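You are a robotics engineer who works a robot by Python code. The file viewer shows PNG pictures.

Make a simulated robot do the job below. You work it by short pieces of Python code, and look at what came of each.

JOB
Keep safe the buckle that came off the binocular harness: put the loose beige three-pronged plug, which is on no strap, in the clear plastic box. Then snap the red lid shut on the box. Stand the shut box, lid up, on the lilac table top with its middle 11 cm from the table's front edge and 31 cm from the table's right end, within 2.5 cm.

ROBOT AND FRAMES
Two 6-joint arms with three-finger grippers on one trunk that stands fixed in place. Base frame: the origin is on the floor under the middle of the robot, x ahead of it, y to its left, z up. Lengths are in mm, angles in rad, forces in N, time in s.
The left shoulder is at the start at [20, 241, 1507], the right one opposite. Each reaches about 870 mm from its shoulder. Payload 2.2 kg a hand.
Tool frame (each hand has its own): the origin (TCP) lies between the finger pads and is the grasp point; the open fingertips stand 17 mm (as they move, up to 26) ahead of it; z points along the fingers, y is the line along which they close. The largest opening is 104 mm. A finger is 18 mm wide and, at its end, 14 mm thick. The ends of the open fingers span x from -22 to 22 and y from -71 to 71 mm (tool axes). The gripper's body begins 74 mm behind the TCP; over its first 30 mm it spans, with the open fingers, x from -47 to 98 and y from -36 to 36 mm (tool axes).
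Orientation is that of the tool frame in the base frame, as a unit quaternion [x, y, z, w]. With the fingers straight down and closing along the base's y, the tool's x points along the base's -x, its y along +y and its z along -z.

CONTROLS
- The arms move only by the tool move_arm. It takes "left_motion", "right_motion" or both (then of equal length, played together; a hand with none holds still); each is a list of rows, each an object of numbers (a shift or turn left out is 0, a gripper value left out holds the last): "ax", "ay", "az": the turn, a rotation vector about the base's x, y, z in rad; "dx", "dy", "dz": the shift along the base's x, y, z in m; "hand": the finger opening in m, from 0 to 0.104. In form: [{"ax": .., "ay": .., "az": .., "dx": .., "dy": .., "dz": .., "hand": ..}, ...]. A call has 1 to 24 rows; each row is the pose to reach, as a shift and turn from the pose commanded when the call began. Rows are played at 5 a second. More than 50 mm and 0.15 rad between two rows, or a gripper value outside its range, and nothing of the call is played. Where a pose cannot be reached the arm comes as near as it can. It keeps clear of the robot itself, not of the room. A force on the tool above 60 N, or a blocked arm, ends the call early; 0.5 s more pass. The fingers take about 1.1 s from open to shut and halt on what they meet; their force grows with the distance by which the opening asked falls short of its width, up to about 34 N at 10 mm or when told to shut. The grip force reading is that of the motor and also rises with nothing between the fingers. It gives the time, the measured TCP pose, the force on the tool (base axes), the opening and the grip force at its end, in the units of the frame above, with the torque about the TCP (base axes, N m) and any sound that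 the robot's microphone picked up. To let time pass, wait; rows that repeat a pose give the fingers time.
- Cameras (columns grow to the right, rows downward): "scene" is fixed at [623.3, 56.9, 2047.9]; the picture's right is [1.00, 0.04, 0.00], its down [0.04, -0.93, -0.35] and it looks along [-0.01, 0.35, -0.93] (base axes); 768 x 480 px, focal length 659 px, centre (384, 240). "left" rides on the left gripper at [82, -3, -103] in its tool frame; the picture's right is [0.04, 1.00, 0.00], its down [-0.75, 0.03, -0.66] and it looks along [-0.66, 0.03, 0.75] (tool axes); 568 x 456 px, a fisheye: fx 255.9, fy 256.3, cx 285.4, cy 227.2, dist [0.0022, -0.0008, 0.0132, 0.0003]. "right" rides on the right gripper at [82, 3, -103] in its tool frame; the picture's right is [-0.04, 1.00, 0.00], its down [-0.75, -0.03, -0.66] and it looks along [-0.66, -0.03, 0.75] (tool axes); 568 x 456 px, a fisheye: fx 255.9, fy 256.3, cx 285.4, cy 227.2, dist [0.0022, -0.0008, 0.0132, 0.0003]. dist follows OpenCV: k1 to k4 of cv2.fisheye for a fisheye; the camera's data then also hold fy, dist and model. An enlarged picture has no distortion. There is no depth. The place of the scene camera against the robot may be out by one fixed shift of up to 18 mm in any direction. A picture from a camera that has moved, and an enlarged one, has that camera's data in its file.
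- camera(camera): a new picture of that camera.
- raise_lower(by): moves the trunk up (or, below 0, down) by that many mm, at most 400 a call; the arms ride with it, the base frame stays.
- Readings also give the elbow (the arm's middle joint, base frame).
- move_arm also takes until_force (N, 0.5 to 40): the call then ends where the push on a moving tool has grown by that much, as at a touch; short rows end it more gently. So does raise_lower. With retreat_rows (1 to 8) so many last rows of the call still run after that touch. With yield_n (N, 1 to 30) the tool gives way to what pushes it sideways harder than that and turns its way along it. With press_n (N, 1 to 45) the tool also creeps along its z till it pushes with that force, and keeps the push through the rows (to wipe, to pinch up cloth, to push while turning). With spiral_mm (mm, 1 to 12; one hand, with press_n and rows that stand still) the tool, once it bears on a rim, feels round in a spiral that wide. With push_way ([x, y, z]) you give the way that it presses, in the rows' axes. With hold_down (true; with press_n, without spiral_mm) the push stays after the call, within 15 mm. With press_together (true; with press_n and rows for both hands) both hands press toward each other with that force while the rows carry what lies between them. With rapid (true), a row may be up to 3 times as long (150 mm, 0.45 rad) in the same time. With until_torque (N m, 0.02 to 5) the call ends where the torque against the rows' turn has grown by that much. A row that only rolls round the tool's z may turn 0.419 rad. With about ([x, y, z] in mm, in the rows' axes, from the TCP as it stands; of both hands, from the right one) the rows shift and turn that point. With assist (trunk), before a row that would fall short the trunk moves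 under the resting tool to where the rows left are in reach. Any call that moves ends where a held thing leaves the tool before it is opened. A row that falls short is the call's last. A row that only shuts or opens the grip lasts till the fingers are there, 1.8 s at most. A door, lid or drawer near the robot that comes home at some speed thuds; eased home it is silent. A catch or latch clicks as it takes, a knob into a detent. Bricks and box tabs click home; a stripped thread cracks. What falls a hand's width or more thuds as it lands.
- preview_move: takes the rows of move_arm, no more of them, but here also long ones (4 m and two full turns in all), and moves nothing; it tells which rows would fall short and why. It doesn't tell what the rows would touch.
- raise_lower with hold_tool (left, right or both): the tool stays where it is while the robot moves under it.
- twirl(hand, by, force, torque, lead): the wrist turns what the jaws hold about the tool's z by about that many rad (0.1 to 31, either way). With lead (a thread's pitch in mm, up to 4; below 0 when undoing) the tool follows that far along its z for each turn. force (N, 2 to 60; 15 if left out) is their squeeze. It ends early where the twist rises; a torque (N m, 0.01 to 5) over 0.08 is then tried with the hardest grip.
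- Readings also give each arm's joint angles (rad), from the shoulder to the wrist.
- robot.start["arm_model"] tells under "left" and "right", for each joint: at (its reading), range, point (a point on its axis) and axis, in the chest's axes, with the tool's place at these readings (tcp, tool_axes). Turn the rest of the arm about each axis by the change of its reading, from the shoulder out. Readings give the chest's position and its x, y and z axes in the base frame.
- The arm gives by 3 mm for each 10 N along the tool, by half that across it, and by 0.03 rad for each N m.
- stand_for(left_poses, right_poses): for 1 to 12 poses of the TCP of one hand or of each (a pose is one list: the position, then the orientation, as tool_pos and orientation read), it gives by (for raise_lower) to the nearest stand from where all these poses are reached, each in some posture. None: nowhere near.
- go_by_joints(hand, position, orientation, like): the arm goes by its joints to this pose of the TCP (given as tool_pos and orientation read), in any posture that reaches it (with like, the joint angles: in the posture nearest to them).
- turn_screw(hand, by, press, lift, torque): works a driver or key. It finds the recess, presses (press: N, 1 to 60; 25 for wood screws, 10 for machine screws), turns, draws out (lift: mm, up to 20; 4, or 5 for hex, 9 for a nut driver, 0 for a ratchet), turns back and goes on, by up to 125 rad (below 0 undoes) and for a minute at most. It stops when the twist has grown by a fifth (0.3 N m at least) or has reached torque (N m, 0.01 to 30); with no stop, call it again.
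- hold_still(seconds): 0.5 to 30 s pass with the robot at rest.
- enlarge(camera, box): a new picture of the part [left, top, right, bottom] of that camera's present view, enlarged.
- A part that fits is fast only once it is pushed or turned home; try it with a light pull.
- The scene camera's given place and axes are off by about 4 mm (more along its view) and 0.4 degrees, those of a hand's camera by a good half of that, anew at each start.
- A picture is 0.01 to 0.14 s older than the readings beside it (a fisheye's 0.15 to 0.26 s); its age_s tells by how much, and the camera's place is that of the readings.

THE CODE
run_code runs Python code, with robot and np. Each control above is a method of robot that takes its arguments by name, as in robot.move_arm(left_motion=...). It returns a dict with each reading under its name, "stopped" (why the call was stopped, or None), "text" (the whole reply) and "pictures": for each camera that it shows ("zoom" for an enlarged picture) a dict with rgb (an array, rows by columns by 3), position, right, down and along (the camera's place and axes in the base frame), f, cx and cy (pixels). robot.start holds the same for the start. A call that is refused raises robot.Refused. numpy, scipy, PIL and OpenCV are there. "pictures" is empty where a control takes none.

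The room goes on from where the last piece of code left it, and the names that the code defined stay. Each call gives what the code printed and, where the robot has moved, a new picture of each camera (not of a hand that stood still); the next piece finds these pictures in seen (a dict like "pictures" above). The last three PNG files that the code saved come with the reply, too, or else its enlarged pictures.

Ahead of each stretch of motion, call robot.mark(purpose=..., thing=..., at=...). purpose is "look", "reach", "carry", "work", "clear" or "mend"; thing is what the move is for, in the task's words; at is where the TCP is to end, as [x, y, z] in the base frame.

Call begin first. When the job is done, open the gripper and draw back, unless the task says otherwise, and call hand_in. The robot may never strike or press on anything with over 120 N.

Request:
begin()

```text
The code runs in /workdir/runs/start0.
time: 0.0
left_tool_pos: [363.9, 427.2, 1234.8]
left_orientation: [0.0, 1.0, 0.0, 0.0]
left_contact_force: [-0.8, -0.4, -0.4]
left_torque: [0.01, -0.04, -0.01]
left_opening: 104.0
left_finger_force: 0.0
left_joint angles: [-0.538, 2.162, 0.0, 2.054, 1.827, -0.827, 0.552]
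left_elbow: [144.1, 526.3, 1656.7]
right_tool_pos: [515.5, -242.1, 1118.4]
right_orientation: [0.0, 1.0, 0.0, 0.0]
right_contact_force: [0.0, 0.3, 0.4]
right_torque: [0.0, -0.01, -0.01]
right_opening: 104.0
right_finger_force: 0.0
right_joint angles: [0.513, 0.0, 0.0, 1.494, 0.0, -2.007, 0.0]
right_elbow: [215.3, -240.5, 1222.3]
trunk travel left (down, up): [-699.0, 43.0]
chest position: [0.3, -0.3, 1507.5]
chest axes: [[1.0, 0.0, -0.0008], [0.0, 1.0, -0.0002], [0.0008, 0.0002, 1.0]]
at 0 s; pictures: scene, right, left
```

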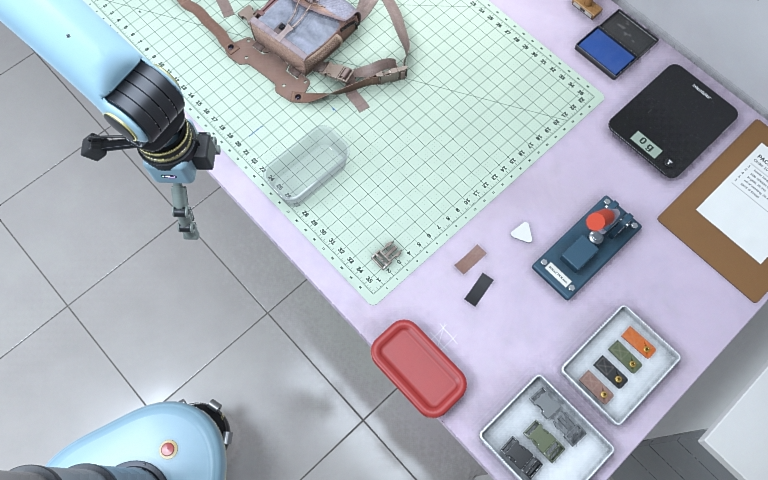

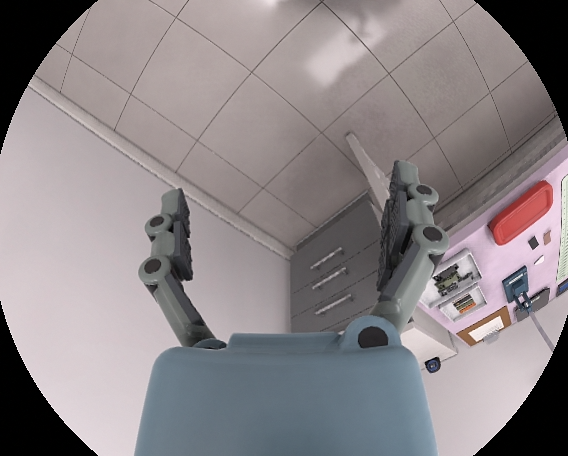

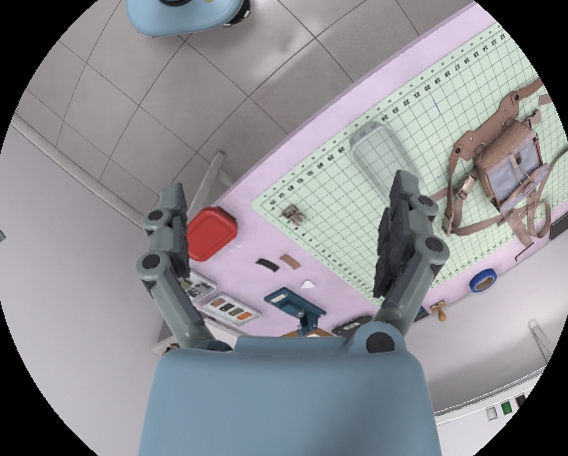

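```python
import numpy as np, json
from PIL import Image
s=robot.start
print(s.keys())
for k,v in s['pictures'].items():
    print(k,{a:(b if a!='rgb' else b.shape) for a,b in v.items()})
print(s['arm_model'])
r=robot.enlarge(camera='scene',box=[340,210,440,290])
Image.fromarray(r['pictures']['zoom']['rgb']).save('z1.png')
r=robot.enlarge(camera='scene',box=[240,100,380,220])
Image.fromarray(r['pictures']['zoom']['rgb']).save('z2.png')
r=robot.enlarge(camera='scene',box=[350,300,510,430])
Image.fromarray(r['pictures']['zoom']['rgb']).save('z3.png')
print({a:(b if a!='rgb' else b.shape) for a,b in r['pictures']['zoom'].items()})
```

```text
dict_keys(['stopped', 'text', 'time', 'left_tool_pos', 'left_orientation', 'left_contact_force', 'left_torque', 'left_opening', 'left_finger_force', 'left_joint angles', 'left_elbow', 'right_tool_pos', 'right_orientation', 'right_contact_force', 'right_torque', 'right_opening', 'right_finger_force', 'right_joint angles', 'right_elbow', 'trunk travel left (down, up)', 'chest position', 'chest axes', 'pictures', 'arm_model'])
scene {'position': array([ 623.3,   56.9, 2047.9]), 'right': array([0.9993, 0.0378, 0.    ]), 'down': array([ 0.0353, -0.9342, -0.355 ]), 'along': array([-0.0134,  0.3548, -0.9349]), 'f': 659.4, 'cx': 384.0, 'cy': 240.0, 'age_s': 0.109, 'rgb': (480, 768, 3)}
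right {'position': array([ 433.6, -236.7, 1220.3]), 'right': array([0.0395, 0.9992, 0.0022]), 'down': array([ 0.7533, -0.0312,  0.6569]), 'along': array([ 0.6565, -0.0243, -0.754 ]), 'f': 255.9, 'cx': 285.4, 'cy': 227.2, 'fy': 256.3, 'dist': array([ 0.0022, -0.0008,  0.0132,  0.0003]), 'model': 'fisheye', 'age_s': 0.208, 'rgb': (456, 568, 3)}
left {'position': array([ 282.3,  424. , 1338.5]), 'right': array([-4.110e-02,  9.992e-01,  4.000e-04]), 'down': array([0.7534, 0.0308, 0.6568]), 'along': array([ 0.6563,  0.0272, -0.754 ]), 'f': 255.9, 'cx': 285.4, 'cy': 227.2, 'fy': 256.3, 'dist': array([ 0.0022, -0.0008,  0.0132,  0.0003]), 'model': 'fisheye', 'age_s': 0.23, 'rgb': (456, 568, 3)}
{'left': {'at': [-0.53669, 2.16316, 0.0, 2.05408, 1.82701, -0.82781, 0.55083], 'range': [[-1.15192, 2.96706], [-0.40143, 2.56563], [0.0, 0.0], [0.03491, 2.51327], [-2.86234, 2.86234], [-2.00713, 2.00713], [-3.00197, 3.00197]], 'point': [[19.5, 170.0, 0.3], [19.5, 241.0, 0.3], [48.8, 326.4, 49.7], [143.5, 525.7, 149.5], [227.1, 508.9, 86.7], [362.5, 425.9, -58.8], [362.6, 425.9, -113.8]], 'axis': [[0.0, -1.0, -0.0002], [0.8596, 0.0001, -0.511], [0.0, 0.0, 0.0], [-0.424, 0.5584, -0.713], [-0.6285, 0.3854, 0.6756], [-0.5233, -0.8521, -0.0008], [-0.0015, 0.0, 1.0]], 'slides': [False, False, False, False, False, False, False], 'tcp': [362.8, 425.9, -271.0], 'tool_axes': [[-1.0, -0.0001, -0.0015], [-0.0001, 1.0, 0.0], [0.0015, 0.0, -1.0]]}, 'right': {'at': [0.51278, 0.0, 0.0, 1.49453, 0.0, -2.00678, 0.0], 'range': [[-1.15192, 2.96706], [-0.40143, 2.56563], [0.0, 0.0], [0.03491, 2.51327], [-2.86234, 2.86234], [-2.00713, 2.00713], [-3.00197, 3.00197]], 'point': [[19.5, -170.4, 0.2], [19.5, -241.4, 0.2], [70.0, -241.4, -89.5], [214.4, -241.4, -283.9], [319.2, -241.4, -268.5], [514.4, -241.4, -177.4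], [514.4, -241.4, -232.4]], 'axis': [[0.0, -1.0, -0.0002], [-0.8712, 0.0001, -0.4909], [0.0, 0.0, 0.0], [0.0, -1.0, -0.0002], [0.906, -0.0001, 0.4232], [0.0, -1.0, -0.0001], [0.0009, 0.0001, -1.0]], 'slides': [False, False, False, False, False, False, False], 'tcp': [514.5, -241.4, -389.5], 'tool_axes': [[-1.0, 0.0001, -0.0009], [0.0001, 1.0, 0.0001], [0.0009, 0.0001, -1.0]]}}
{'position': array([ 623.3,   56.9, 2047.9]), 'right': array([0.9993, 0.0378, 0.    ]), 'down': array([ 0.0353, -0.9342, -0.355 ]), 'along': array([-0.0134,  0.3548, -0.9349]), 'f': 2434.7, 'cx': 214.2, 'cy': -221.5, 'age_s': 0.109, 'rgb': (480, 768, 3)}
at 0 s; pictures: z1.png, z2.png, z3.png
```

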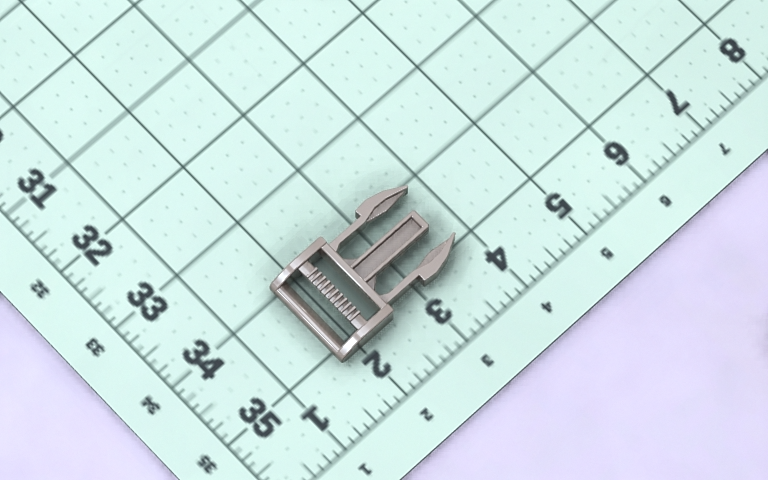

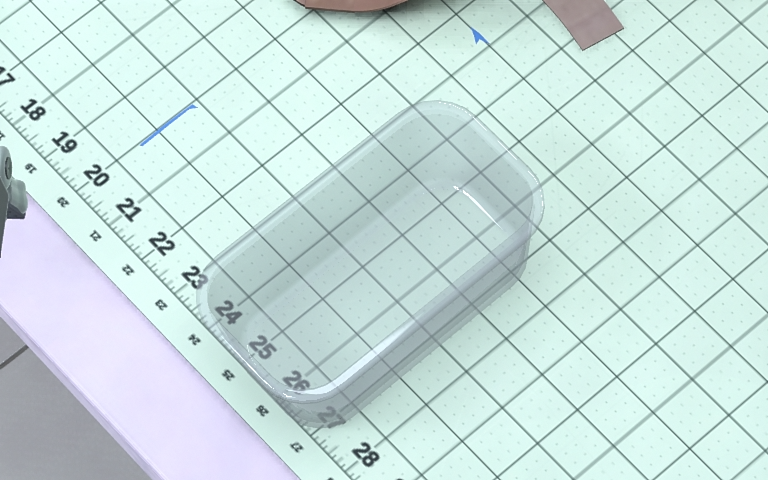

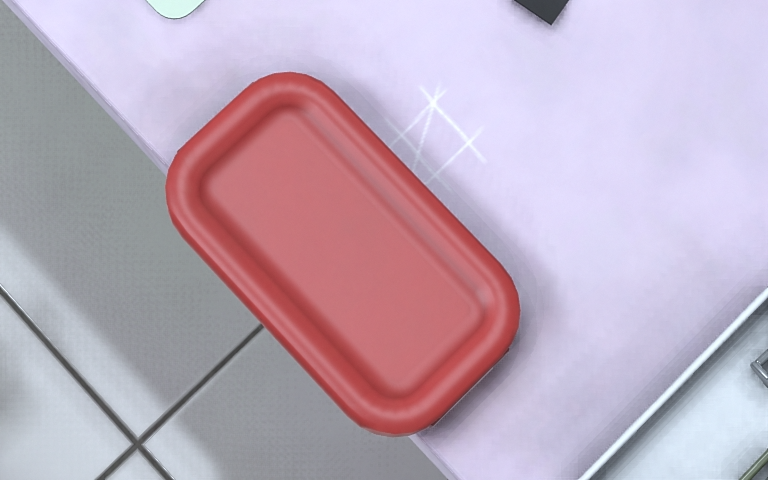

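```python
import cv2
def ray(p,u,v):
    if p.get('model')=='fisheye':
        K=np.array([[p['f'],0,p['cx']],[0,p['fy'],p['cy']],[0,0,1]],float)
        x=(u-p['cx'])/p['f']; y=(v-p['cy'])/p['fy']
        td=np.hypot(x,y); t=td; k=p['dist']
        for i in range(30):
            f=t*(1+k[0]*t**2+k[1]*t**4+k[2]*t**6+k[3]*t**8)-td
            df=1+3*k[0]*t**2+5*k[1]*t**4+7*k[2]*t**6+9*k[3]*t**8
            t-=f/df
        s_=np.sin(t)/max(td,1e-12)
        d=np.array([x*s_,y*s_,np.cos(t)])
    else:
        d=np.array([(u-p['cx'])/p['f'],(v-p['cy'])/p.get('fy',p['f']),1.])
    w=d[0]*np.array(p['right'])+d[1]*np.array(p['down'])+d[2]*np.array(p['along'])
    return np.array(p['position'],float), w/np.linalg.norm(w)
def onz(p,u,v,z):
    o,w=ray(p,u,v); return o+w*(z-o[2])/w[2]
def proj(p,P):
    d=np.array(P,float)-p['position']; x,y,z=d@p['right'],d@p['down'],d@p['along']
    if p.get('model')=='fisheye':
        r=np.hypot(x,y); t=np.arctan2(r,z); k=p['dist']
        td=t*(1+k[0]*t**2+k[1]*t**4+k[2]*t**6+k[3]*t**8)
        return np.array([p['cx']+p['f']*td*x/max(r,1e-12),p['cy']+p['fy']*td*y/max(r,1e-12)])
    return np.array([p['cx']+p['f']*x/z,p['cy']+p.get('fy',p['f'])*y/z])
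def tri(*obs):
    A=np.zeros((3,3));b=np.zeros(3);rs=[]
    for p,u,v in obs:
        o,w=ray(p,u,v);M=np.eye(3)-np.outer(w,w);A+=M;b+=M@o;rs.append((o,w))
    X=np.linalg.solve(A,b)
    return X,[round(float(np.linalg.norm(np.cross(X-o,w))),1) for o,w in rs]
def zoom(cam,box,name=None):
    r=robot.enlarge(camera=cam,box=box); p=r['pictures']['zoom']
    if name: Image.fromarray(p['rgb']).save(name)
    return p
np.set_printoptions(precision=1,suppress=True)
S0=s['pictures']['scene'];L0=s['pictures']['left'];R0=s['pictures']['right']
ZL1=zoom('left',[240,170,330,250],'z1.png')
ZL2=zoom('left',[330,100,440,210],'z2.png')
ZR1=zoom('right',[470,170,568,260],'z3.png')
for z in (ZL1,ZL2,ZR1): print({a:(b if a!='rgb' else b.shape) for a,b in z.items()})
```

```text
{'position': array([ 282.3,  424. , 1338.5]), 'right': array([-0.,  1.,  0.]), 'down': array([0.8, 0. , 0.7]), 'along': array([ 0.7,  0. , -0.8]), 'f': 1571.7, 'cx': 286.2, 'cy': 393.1, 'age_s': 0.23, 'rgb': (568, 568, 3)}
{'position': array([ 282.3,  424. , 1338.5]), 'right': array([-0.,  1.,  0.]), 'down': array([0.8, 0. , 0.7]), 'along': array([ 0.7,  0. , -0.8]), 'f': 968.8, 'cx': -170.9, 'cy': 620.0, 'age_s': 0.23, 'rgb': (568, 568, 3)}
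{'position': array([ 433.6, -236.7, 1220.3]), 'right': array([0., 1., 0.]), 'down': array([ 0.8, -0. ,  0.7]), 'along': array([ 0.7, -0. , -0.8]), 'f': 544.6, 'cx': -477.6, 'cy': 330.0, 'age_s': 0.208, 'rgb': (568, 568, 3)}
at 0 s; pictures: z1.png, z2.png, z3.png
```

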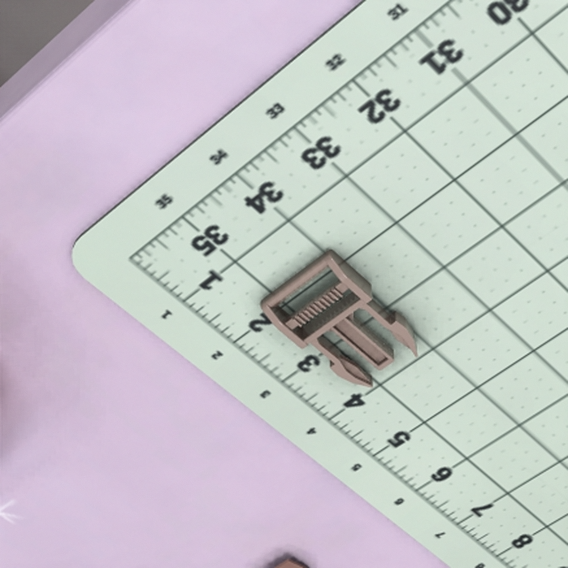

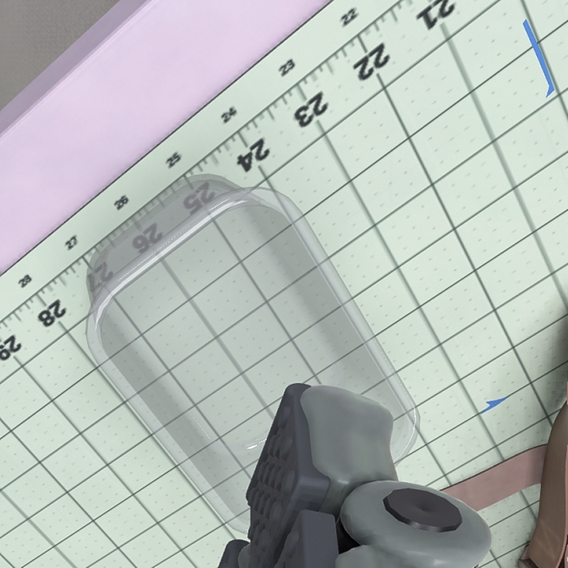

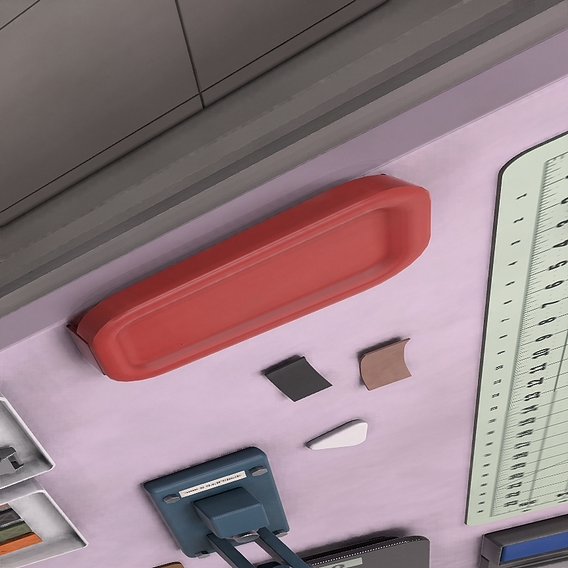

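```python
np.set_printoptions(precision=3,suppress=True)
ZS1=zoom('scene',[320,220,448,300],'z1.png')
ZS2=zoom('scene',[240,110,400,210],'z2.png')
ZS3=zoom('scene',[560,330,768,480],'z3.png')
for z in (ZS1,ZS2,ZS3): print({a:(b if a!='rgb' else b.shape) for a,b in z.items()})
```

```text
{'position': array([ 623.3,   56.9, 2047.9]), 'right': array([0.999, 0.038, 0.   ]), 'down': array([ 0.035, -0.934, -0.355]), 'along': array([-0.013,  0.355, -0.935]), 'f': 3956.4, 'cx': 384.0, 'cy': 120.0, 'age_s': 0.109, 'rgb': (480, 768, 3)}
{'position': array([ 623.3,   56.9, 2047.9]), 'right': array([0.999, 0.038, 0.   ]), 'down': array([ 0.035, -0.934, -0.355]), 'along': array([-0.013,  0.355, -0.935]), 'f': 3165.1, 'cx': 691.2, 'cy': 624.0, 'age_s': 0.109, 'rgb': (480, 768, 3)}
{'position': array([ 623.3,   56.9, 2047.9]), 'right': array([0.999, 0.038, 0.   ]), 'down': array([ 0.035, -0.934, -0.355]), 'along': array([-0.013,  0.355, -0.935]), 'f': 2110.1, 'cx': -460.8, 'cy': -288.0, 'age_s': 0.109, 'rgb': (480, 768, 3)}
at 0 s; pictures: z1.png, z2.png, z3.png
```

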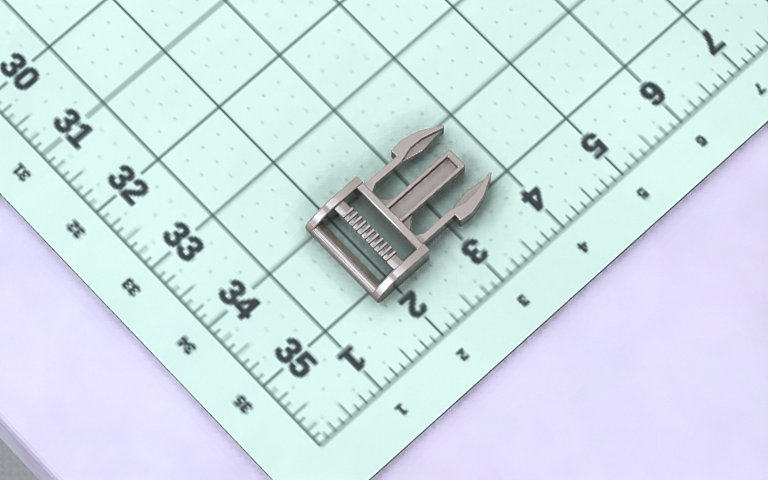

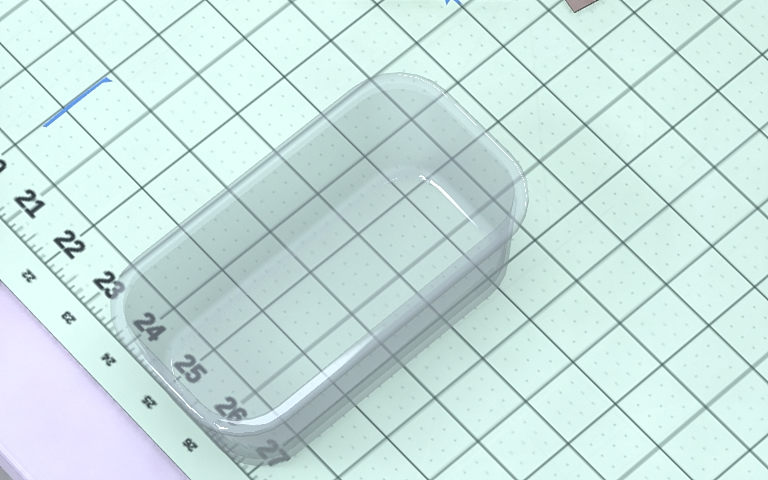

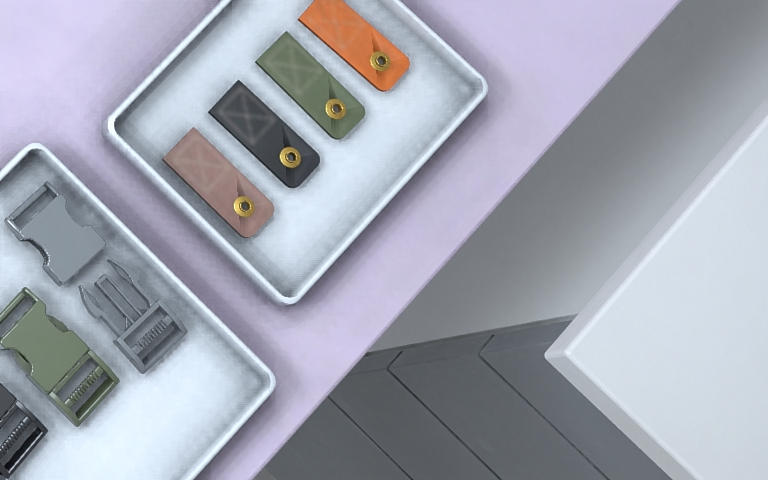

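```python
print(tri((ZS1,320,444),(ZL1,130,259)))
print(tri((ZS2,44,126),(ZL2,525,21)))
print(tri((ZS2,111,79),(ZL2,553,90)))
# prong tips
print(tri((ZS1,443,126),(ZL1,416,355)))
print(tri((ZS1,491,173),(ZL1,372,387)))
for z in (860,880,900,920):
    a=onz(ZS1,320,444,z); b=onz(ZS1,219,106,z); print(z,a,b,np.linalg.norm(a-b), onz(ZL1,130,259,z))
```

```text
(array([592.475, 384.041, 916.024]), [1.2, 1.2])
(array([339.232, 684.172, 927.144]), [2.3, 2.3])
(array([362.361, 711.176, 919.977]), [2.1, 2.1])
(array([625.192, 482.81 , 922.484]), [0.1, 0.1])
(array([640.298, 468.542, 922.301]), [0.4, 0.4])
860 [590.429 399.09  860.   ] [553.067 510.522 860.   ] 117.5288204997129 [634.408 379.858 860.   ]
880 [590.983 393.329 880.   ] [554.25  502.884 880.   ] 115.5500542651862 [619.691 381.703 880.   ]
900 [591.536 387.567 900.   ] [555.432 495.247 900.   ] 113.5712880306595 [604.974 383.548 900.   ]
920 [592.09  381.806 920.   ] [556.615 487.61  920.   ] 111.59252179613283 [590.257 385.393 920.   ]
at 0 s; pictures: none, as the robot has not moved
```

```python
def projv(p,P):
    d=P-p['position']; x,y,z=d@p['right'],d@p['down'],d@p['along']
    if p.get('model')=='fisheye':
        r=np.hypot(x,y); t=np.arctan2(r,z); k=p['dist']
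        td=t*(1+k[0]*t**2+k[1]*t**4+k[2]*t**6+k[3]*t**8)
        return np.stack([p['cx']+p['f']*td*x/np.maximum(r,1e-12),p['cy']+p['fy']*td*y/np.maximum(r,1e-12)],-1)
    zz=np.where(z>1,z,np.nan)
    return np.nan_to_num(np.stack([p['cx']+p['f']*x/zz,p['cy']+p.get('fy',p['f'])*y/zz],-1),nan=-1e4)
def ortho(ps,c,z,w,h,res,ang=0.0):
    # top view, centre c, picture right = direction ang, up = ang+90deg
    ex=np.array([np.cos(ang),np.sin(ang),0]);ey=np.array([-np.sin(ang),np.cos(ang),0])
    W=int(w/res);H=int(h/res)
    U,V=np.meshgrid((np.arange(W)-W/2)*res,-(np.arange(H)-H/2)*res)
    P=np.array([c[0],c[1],z])+U[...,None]*ex+V[...,None]*ey
    out=np.zeros((H,W,3),np.uint8)
    for p in ps:
        q=projv(p,P).astype(np.float32)
        hh,ww=p['rgb'].shape[:2]
        m=(q[...,0]>=1)&(q[...,0]<=ww-2)&(q[...,1]>=1)&(q[...,1]<=hh-2)
        if not m.any(): continue
        im=cv2.remap(np.ascontiguousarray(p['rgb']),q[...,0]-0.5,q[...,1]-0.5,cv2.INTER_LINEAR)
        out[m]=im[m]
    return out
import time
t0=time.time()
ST=[]
for y in range(0,480,76):
    for x in range(120,768,124):
        x0=min(x,640);y0=min(y,400)
        ST.append(zoom('scene',[x0,y0,x0+128,y0+80]))
print(len(ST),time.time()-t0)
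a=onz(S0,215,175,912);b=onz(S0,500,478,912);print(a,b)
ang=np.arctan2(*(b-a)[[1,0]]);print(np.degrees(ang))
Image.fromarray(ortho([S0]+ST,[700,450],912,1100,800,0.7,ang)).save('z1.png')
```

```text
42 64.31243133544922
[278.715 608.753 912.   ] [810.44   82.828 912.   ]
-44.68578696341217
at 0 s; pictures: z1.png
```

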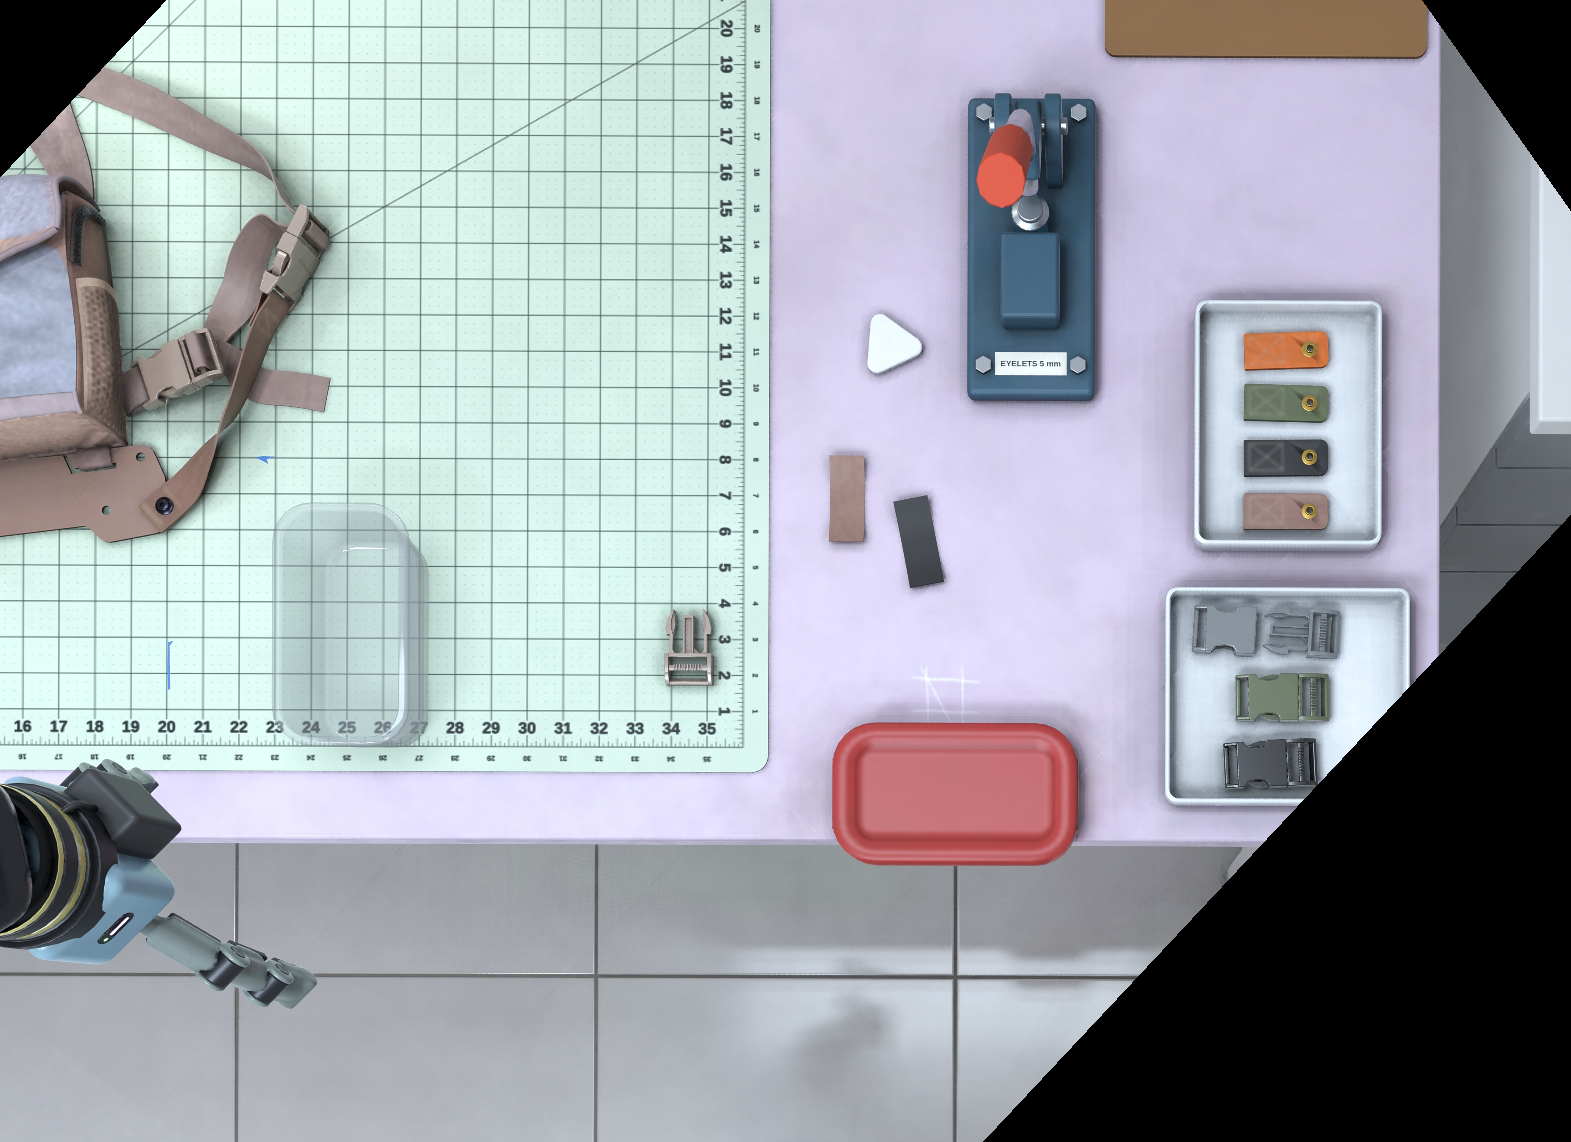

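```python
LT=[]
for box in ([170,180,280,290],[250,160,350,260],[300,90,410,200],[330,130,430,230],[230,230,340,340],[320,220,420,320],[390,30,510,150]):
    LT.append(zoom('left',box))
RT=[]
for box in ([470,170,568,260],[480,120,568,208],[420,220,520,320],[400,190,490,280]):
    RT.append(zoom('right',box))
Image.fromarray(ortho([L0]+LT,[700,450],912,1100,800,0.7,ang)).save('z1.png')
Image.fromarray(ortho([R0]+RT,[700,450],912,1100,800,0.7,ang)).save('z2.png')
```

```text
at 0 s; pictures: z1.png, z2.png
```

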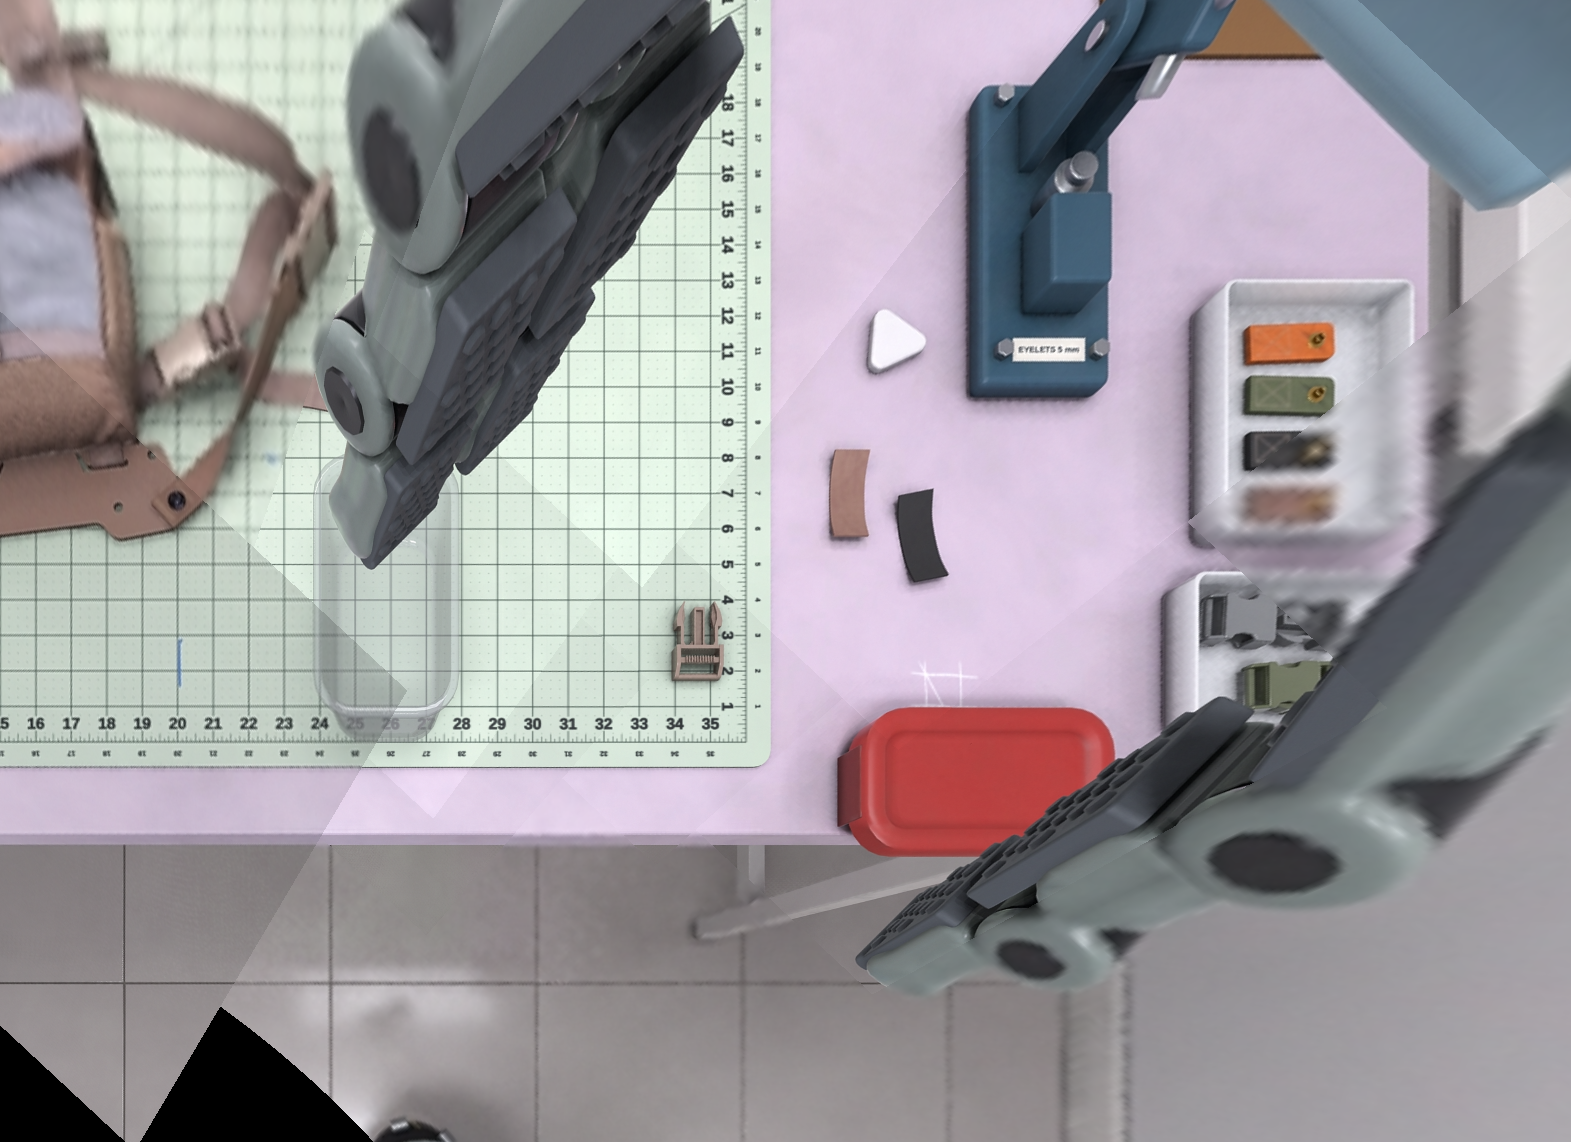

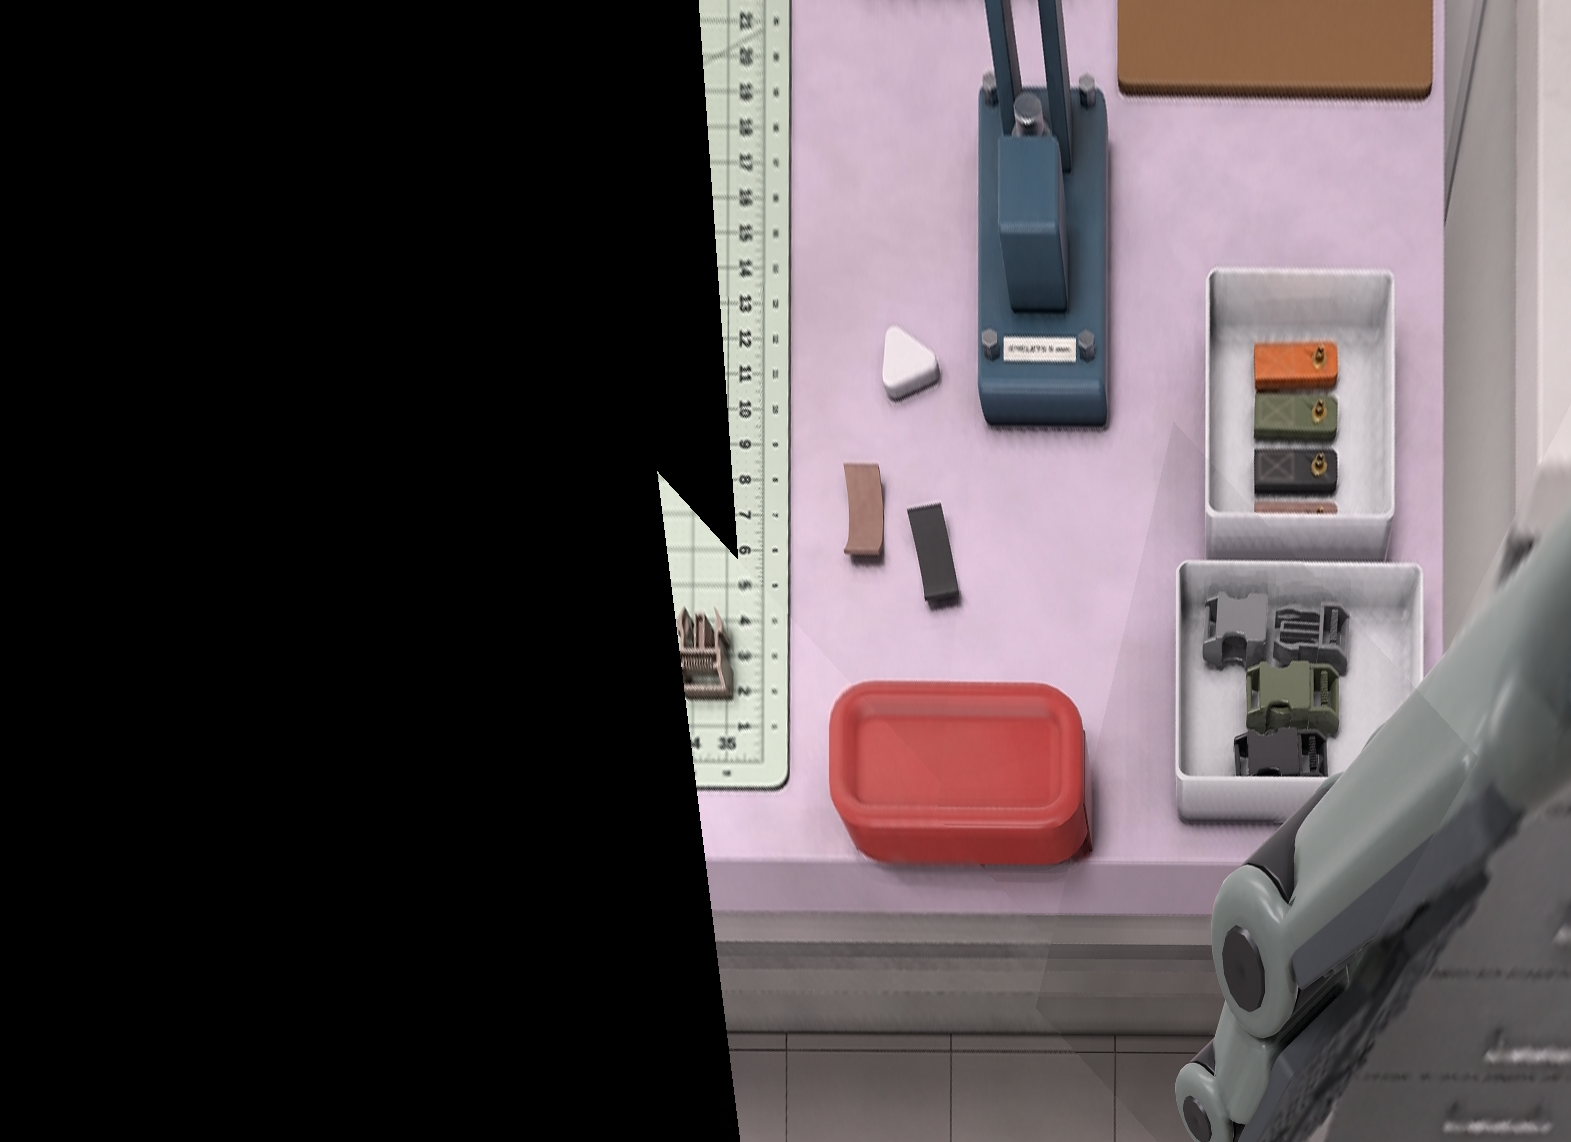

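```python
ZA=zoom('left',[180,195,250,265],'z1.png')
ZB=zoom('right',[480,205,530,255],'z2.png')
ZC=zoom('right',[515,170,565,220],'z3.png')
```

```text
at 0 s; pictures: z1.png, z2.png, z3.png
```

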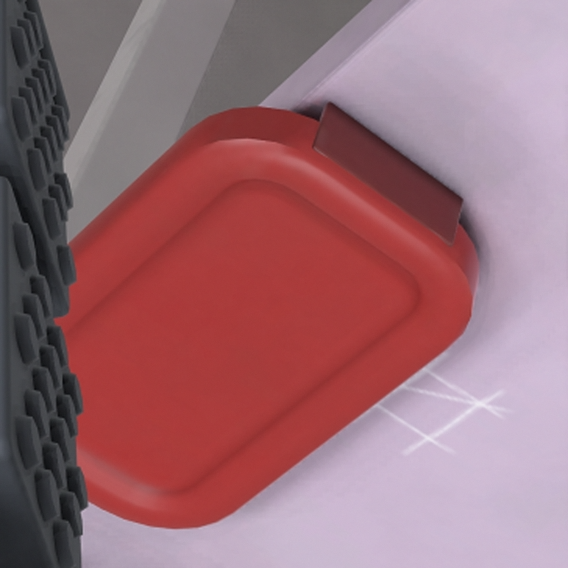

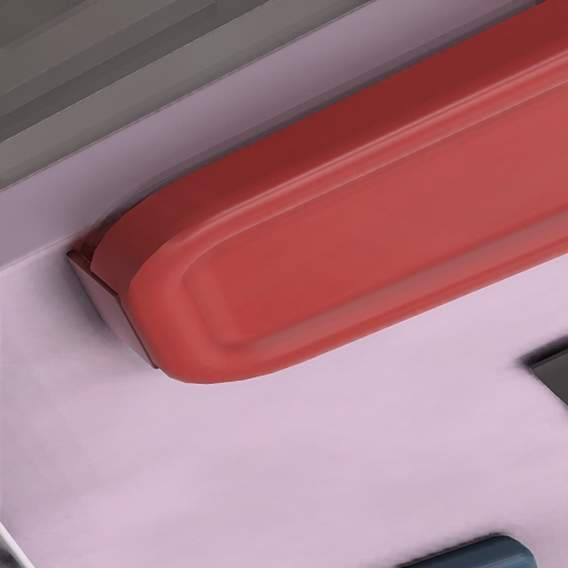

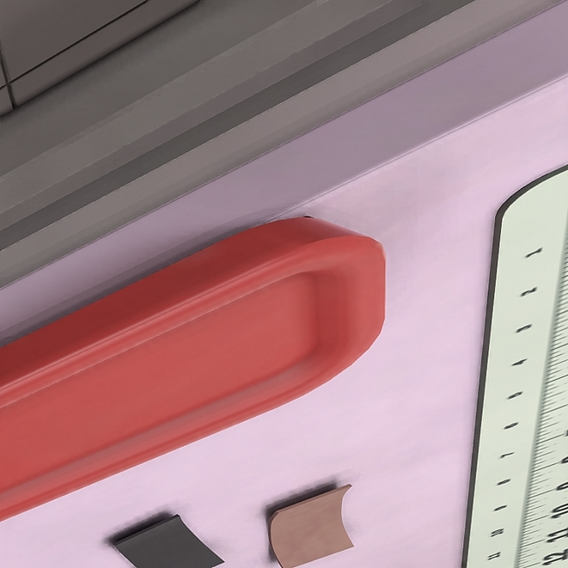

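```python
from scipy.optimize import least_squares
from scipy.spatial.transform import Rotation as Rot
from scipy import ndimage as ndi
EX=np.array([np.cos(ang),np.sin(ang),0]);EY=np.array([-np.sin(ang),np.cos(ang),0])
def o2w(px,py,z=912): return np.array([700,450,z])+(px-1571/2)*0.7*EX-(py-571)*0.7*EY
def refine(p,P,a,rad=7,res=0.2):
    # find the grid crossing near P on plane z=P[2]; returns pixel in p or None
    q=projv(p,P); hh,ww=p['rgb'].shape[:2]
    im=ortho([p],P,P[2],2*rad,2*rad,res,a).astype(float).mean(-1)
    if (im==0).any(): return None
    out=[]
    for ax in (0,1):
        pr=np.median(im,axis=ax); pr=ndi.gaussian_filter1d(pr,1.5); bg=np.median(pr)
        i=pr.argmin()
        if i<6 or i>len(pr)-7 or bg-pr[i]<12 or bg<130: return None
        w=np.clip(bg-pr[i-6:i+7]-0.3*(bg-pr[i]),0,None); out.append((np.arange(i-6,i+7)@w/w.sum()-len(pr)/2)*res)
    ex=np.array([np.cos(a),np.sin(a),0]);ey=np.array([-np.sin(a),np.cos(a),0])
    return projv(p,P+out[0]*ex-out[1]*ey)
def camdir(p,q):
    o,w=ray(p,*q); return np.array([w@p['right'],w@p['down'],w@p['along']])
obs={'S':[],'L':[],'R':[]}
for key,tiles,f in (('S',ST,lambda i,j:o2w(744+i*36.06,747+i*0.13-j*35.95)),('L',LT,lambda i,j:o2w(746.5+i*35.53,742-j*35.5)),('R',RT,lambda i,j:o2w(762+j*0.0+i*35.2,761-j*35.25))):
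    for i in range(-18,0):
        for j in range(1,21):
            if -14<=i<=-8 and j<=8: continue
            if i>=-2 and 1<=j<=4: continue
            P=f(i,j)
            for p in tiles:
                q=projv(p,P); hh,ww=p['rgb'].shape[:2]
                if not(20<q[0]<ww-20 and 20<q[1]<hh-20): continue
                q=refine(p,P,ang)
                if q is not None:
                    obs[key].append((i,j,camdir(p,q))); break
    print(key,len(obs[key]))
C0={'S':S0,'L':L0,'R':R0}
def basis(p): return np.array([p['right'],p['down'],p['along']],float)
def resid(x,pr=True):
    mx,my,mz,ma=x[:4]; r=[]
    ex=np.array([np.cos(ma),np.sin(ma),0]);ey=np.array([-np.sin(ma),np.cos(ma),0])
    for n,k in enumerate('SLR'):
        d=x[4+6*n:10+6*n]; B=basis(C0[k])@Rot.from_rotvec(d[3:]).as_matrix().T; pos=C0[k]['position']+d[:3]
        for i,j,c in obs[k]:
            v=B@(np.array([mx,my,mz])+25.4*(i*ex+j*ey)-pos); v/=np.linalg.norm(v)
            r+=list((v-c/np.linalg.norm(c))/0.0003)
        if pr:
            r+=list(d[:3]/(10 if k=='S' else 1.5))+list(d[3:]/(0.005 if k=='S' else 0.003))
    return np.array(r)
x0=np.r_[594,386,903,ang,np.zeros(18)]
sol=least_squares(resid,x0,loss='soft_l1',x_scale=np.r_[1,1,1,.002,[1,1,1,.002,.002,.002]*3])
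print(sol.x[:4],np.degrees(sol.x[3]));print(sol.x[4:].reshape(3,6)*[1,1,1,57.3,57.3,57.3]);print(np.median(abs(resid(sol.x,False))))
```

```text
S 218
L 97
R 6
[601.907 383.866 902.521  -0.781] -44.76535652663251
[[ 7.727 -0.633  2.002 -0.109 -0.148  0.094]
 [-0.801  0.233 -0.04  -0.008  0.026 -0.049]
 [ 0.615 -0.219 -0.004 -0.033 -0.027 -0.082]]
0.11216229933404728
at 0 s; pictures: none, as the robot has not moved
```

```python
CAL={k:sol.x[4+6*n:10+6*n].copy() for n,k in enumerate('SLR')}
# correction in the camera's own axes
CC={k:(basis(C0[k])@CAL[k][:3],basis(C0[k])@CAL[k][3:]) for k in 'SLR'}
def fix(p,k):
    B=basis(p); t=B.T@CC[k][0]; rv=B.T@CC[k][1]
    B2=B@Rot.from_rotvec(rv).as_matrix().T
    q=dict(p); q['position']=np.array(p['position'])+t; q['right'],q['down'],q['along']=B2; return q
MO=sol.x[:3].copy(); MA=sol.x[3]
EX=np.array([np.cos(MA),np.sin(MA),0]);EY=np.array([-np.sin(MA),np.cos(MA),0])
def T(u,v,z): return np.array([MO[0],MO[1],z])+u*EX+v*EY
def uv(P): d=np.array(P)-MO; return np.array([d@EX,d@EY,P[2]])
STf=[fix(p,'S') for p in [S0]+ST]; LTf=[fix(p,'L') for p in [L0]+LT+[ZL1,ZL2,ZA]]; RTf=[fix(p,'R') for p in [R0]+RT+[ZB,ZC]]
from PIL import ImageDraw
def view(ps,u,v,z,w,h,res,step=10,name=None):
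    im=Image.fromarray(ortho(ps,T(u,v,z),z,w,h,res,MA)); d=ImageDraw.Draw(im); W,H=im.size
    for a in range(int(np.ceil((u-w/2)/step))*step,int(u+w/2)+1,step):
        x=W/2+(a-u)/res; d.line([x,0,x,8],fill=(0,0,255)); d.line([x,H-8,x,H],fill=(0,0,255)); d.text((x+2,8),str(a),fill=(0,0,255))
    for b in range(int(np.ceil((v-h/2)/step))*step,int(v+h/2)+1,step):
        y=H/2-(b-v)/res; d.line([0,y,8,y],fill=(0,0,255));d.line([W-8,y,W,y],fill=(0,0,255)); d.text((10,y-5),str(b),fill=(0,0,255))
    if name: im.save(name)
    return im
view(STf,150,-30,920,220,140,0.2,name='z1.png')
view(LTf,150,-30,920,220,140,0.2,name='z2.png')
view(RTf,150,-30,920,220,140,0.2,name='z3.png')
```

```text
at 0 s; pictures: z1.png, z2.png, z3.png
```

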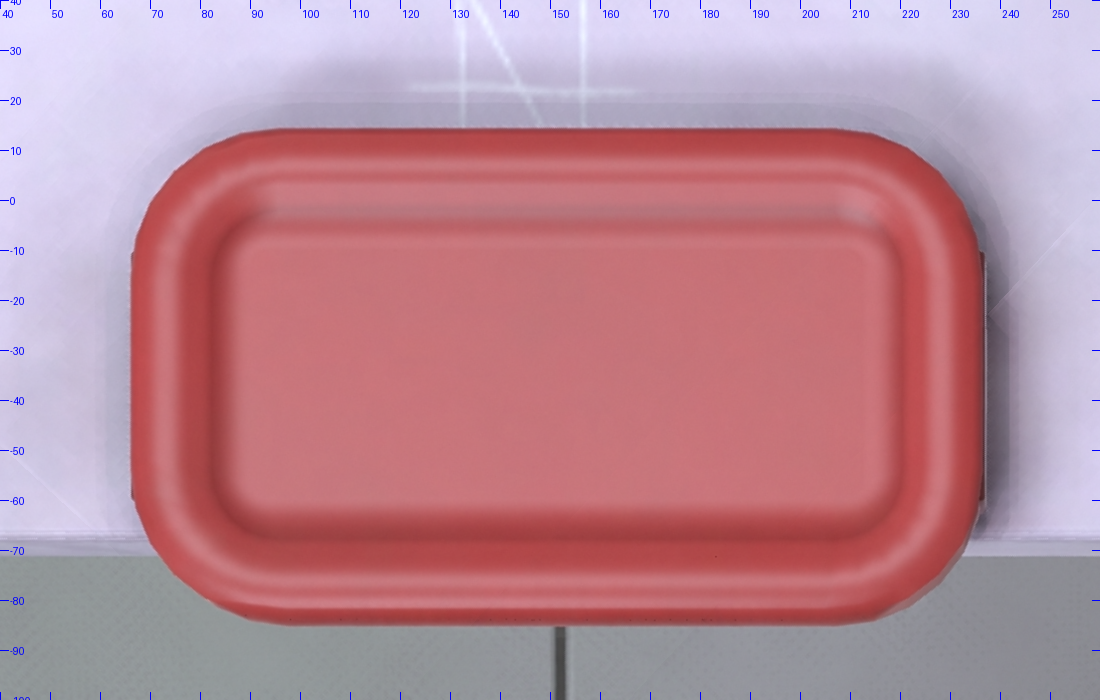

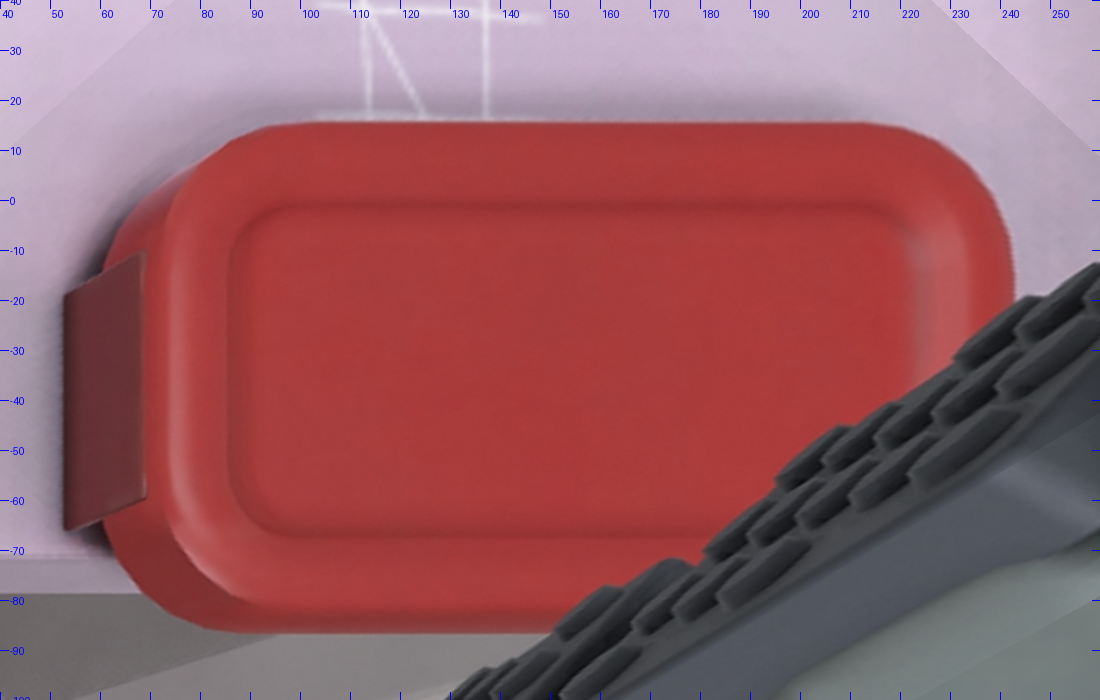

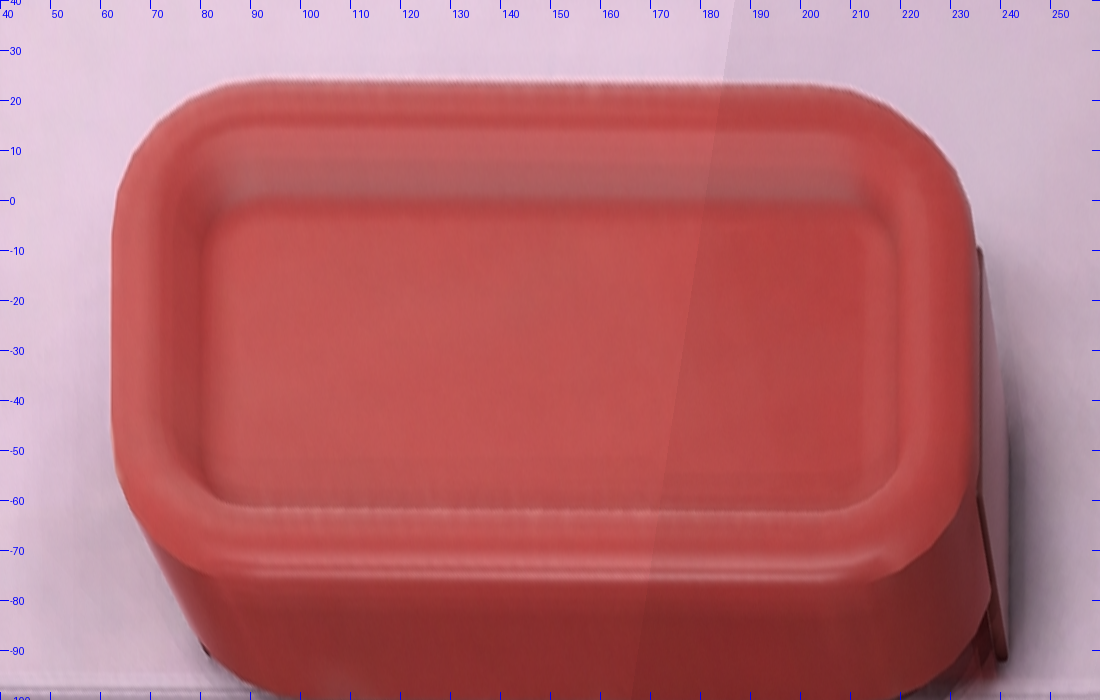

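```python
view(STf,-260,85,955,160,220,0.22,name='z1.png')
view(LTf,-260,85,955,160,220,0.22,name='z2.png')
a=view(STf,-35,70,912,70,80,0.12);b=view(LTf,-35,70,912,70,80,0.12)
Image.fromarray(np.hstack([np.array(a),np.array(b)])).save('z3.png')
print(uv(STf[0]['position']),uv(LTf[0]['position']),uv(RTf[0]['position']))
```

```text
[ 251.372 -212.088 2049.903] [-255.915 -196.972 1338.46 ] [ 318.099 -558.844 1220.296]
at 0 s; pictures: z1.png, z2.png, z3.png
```

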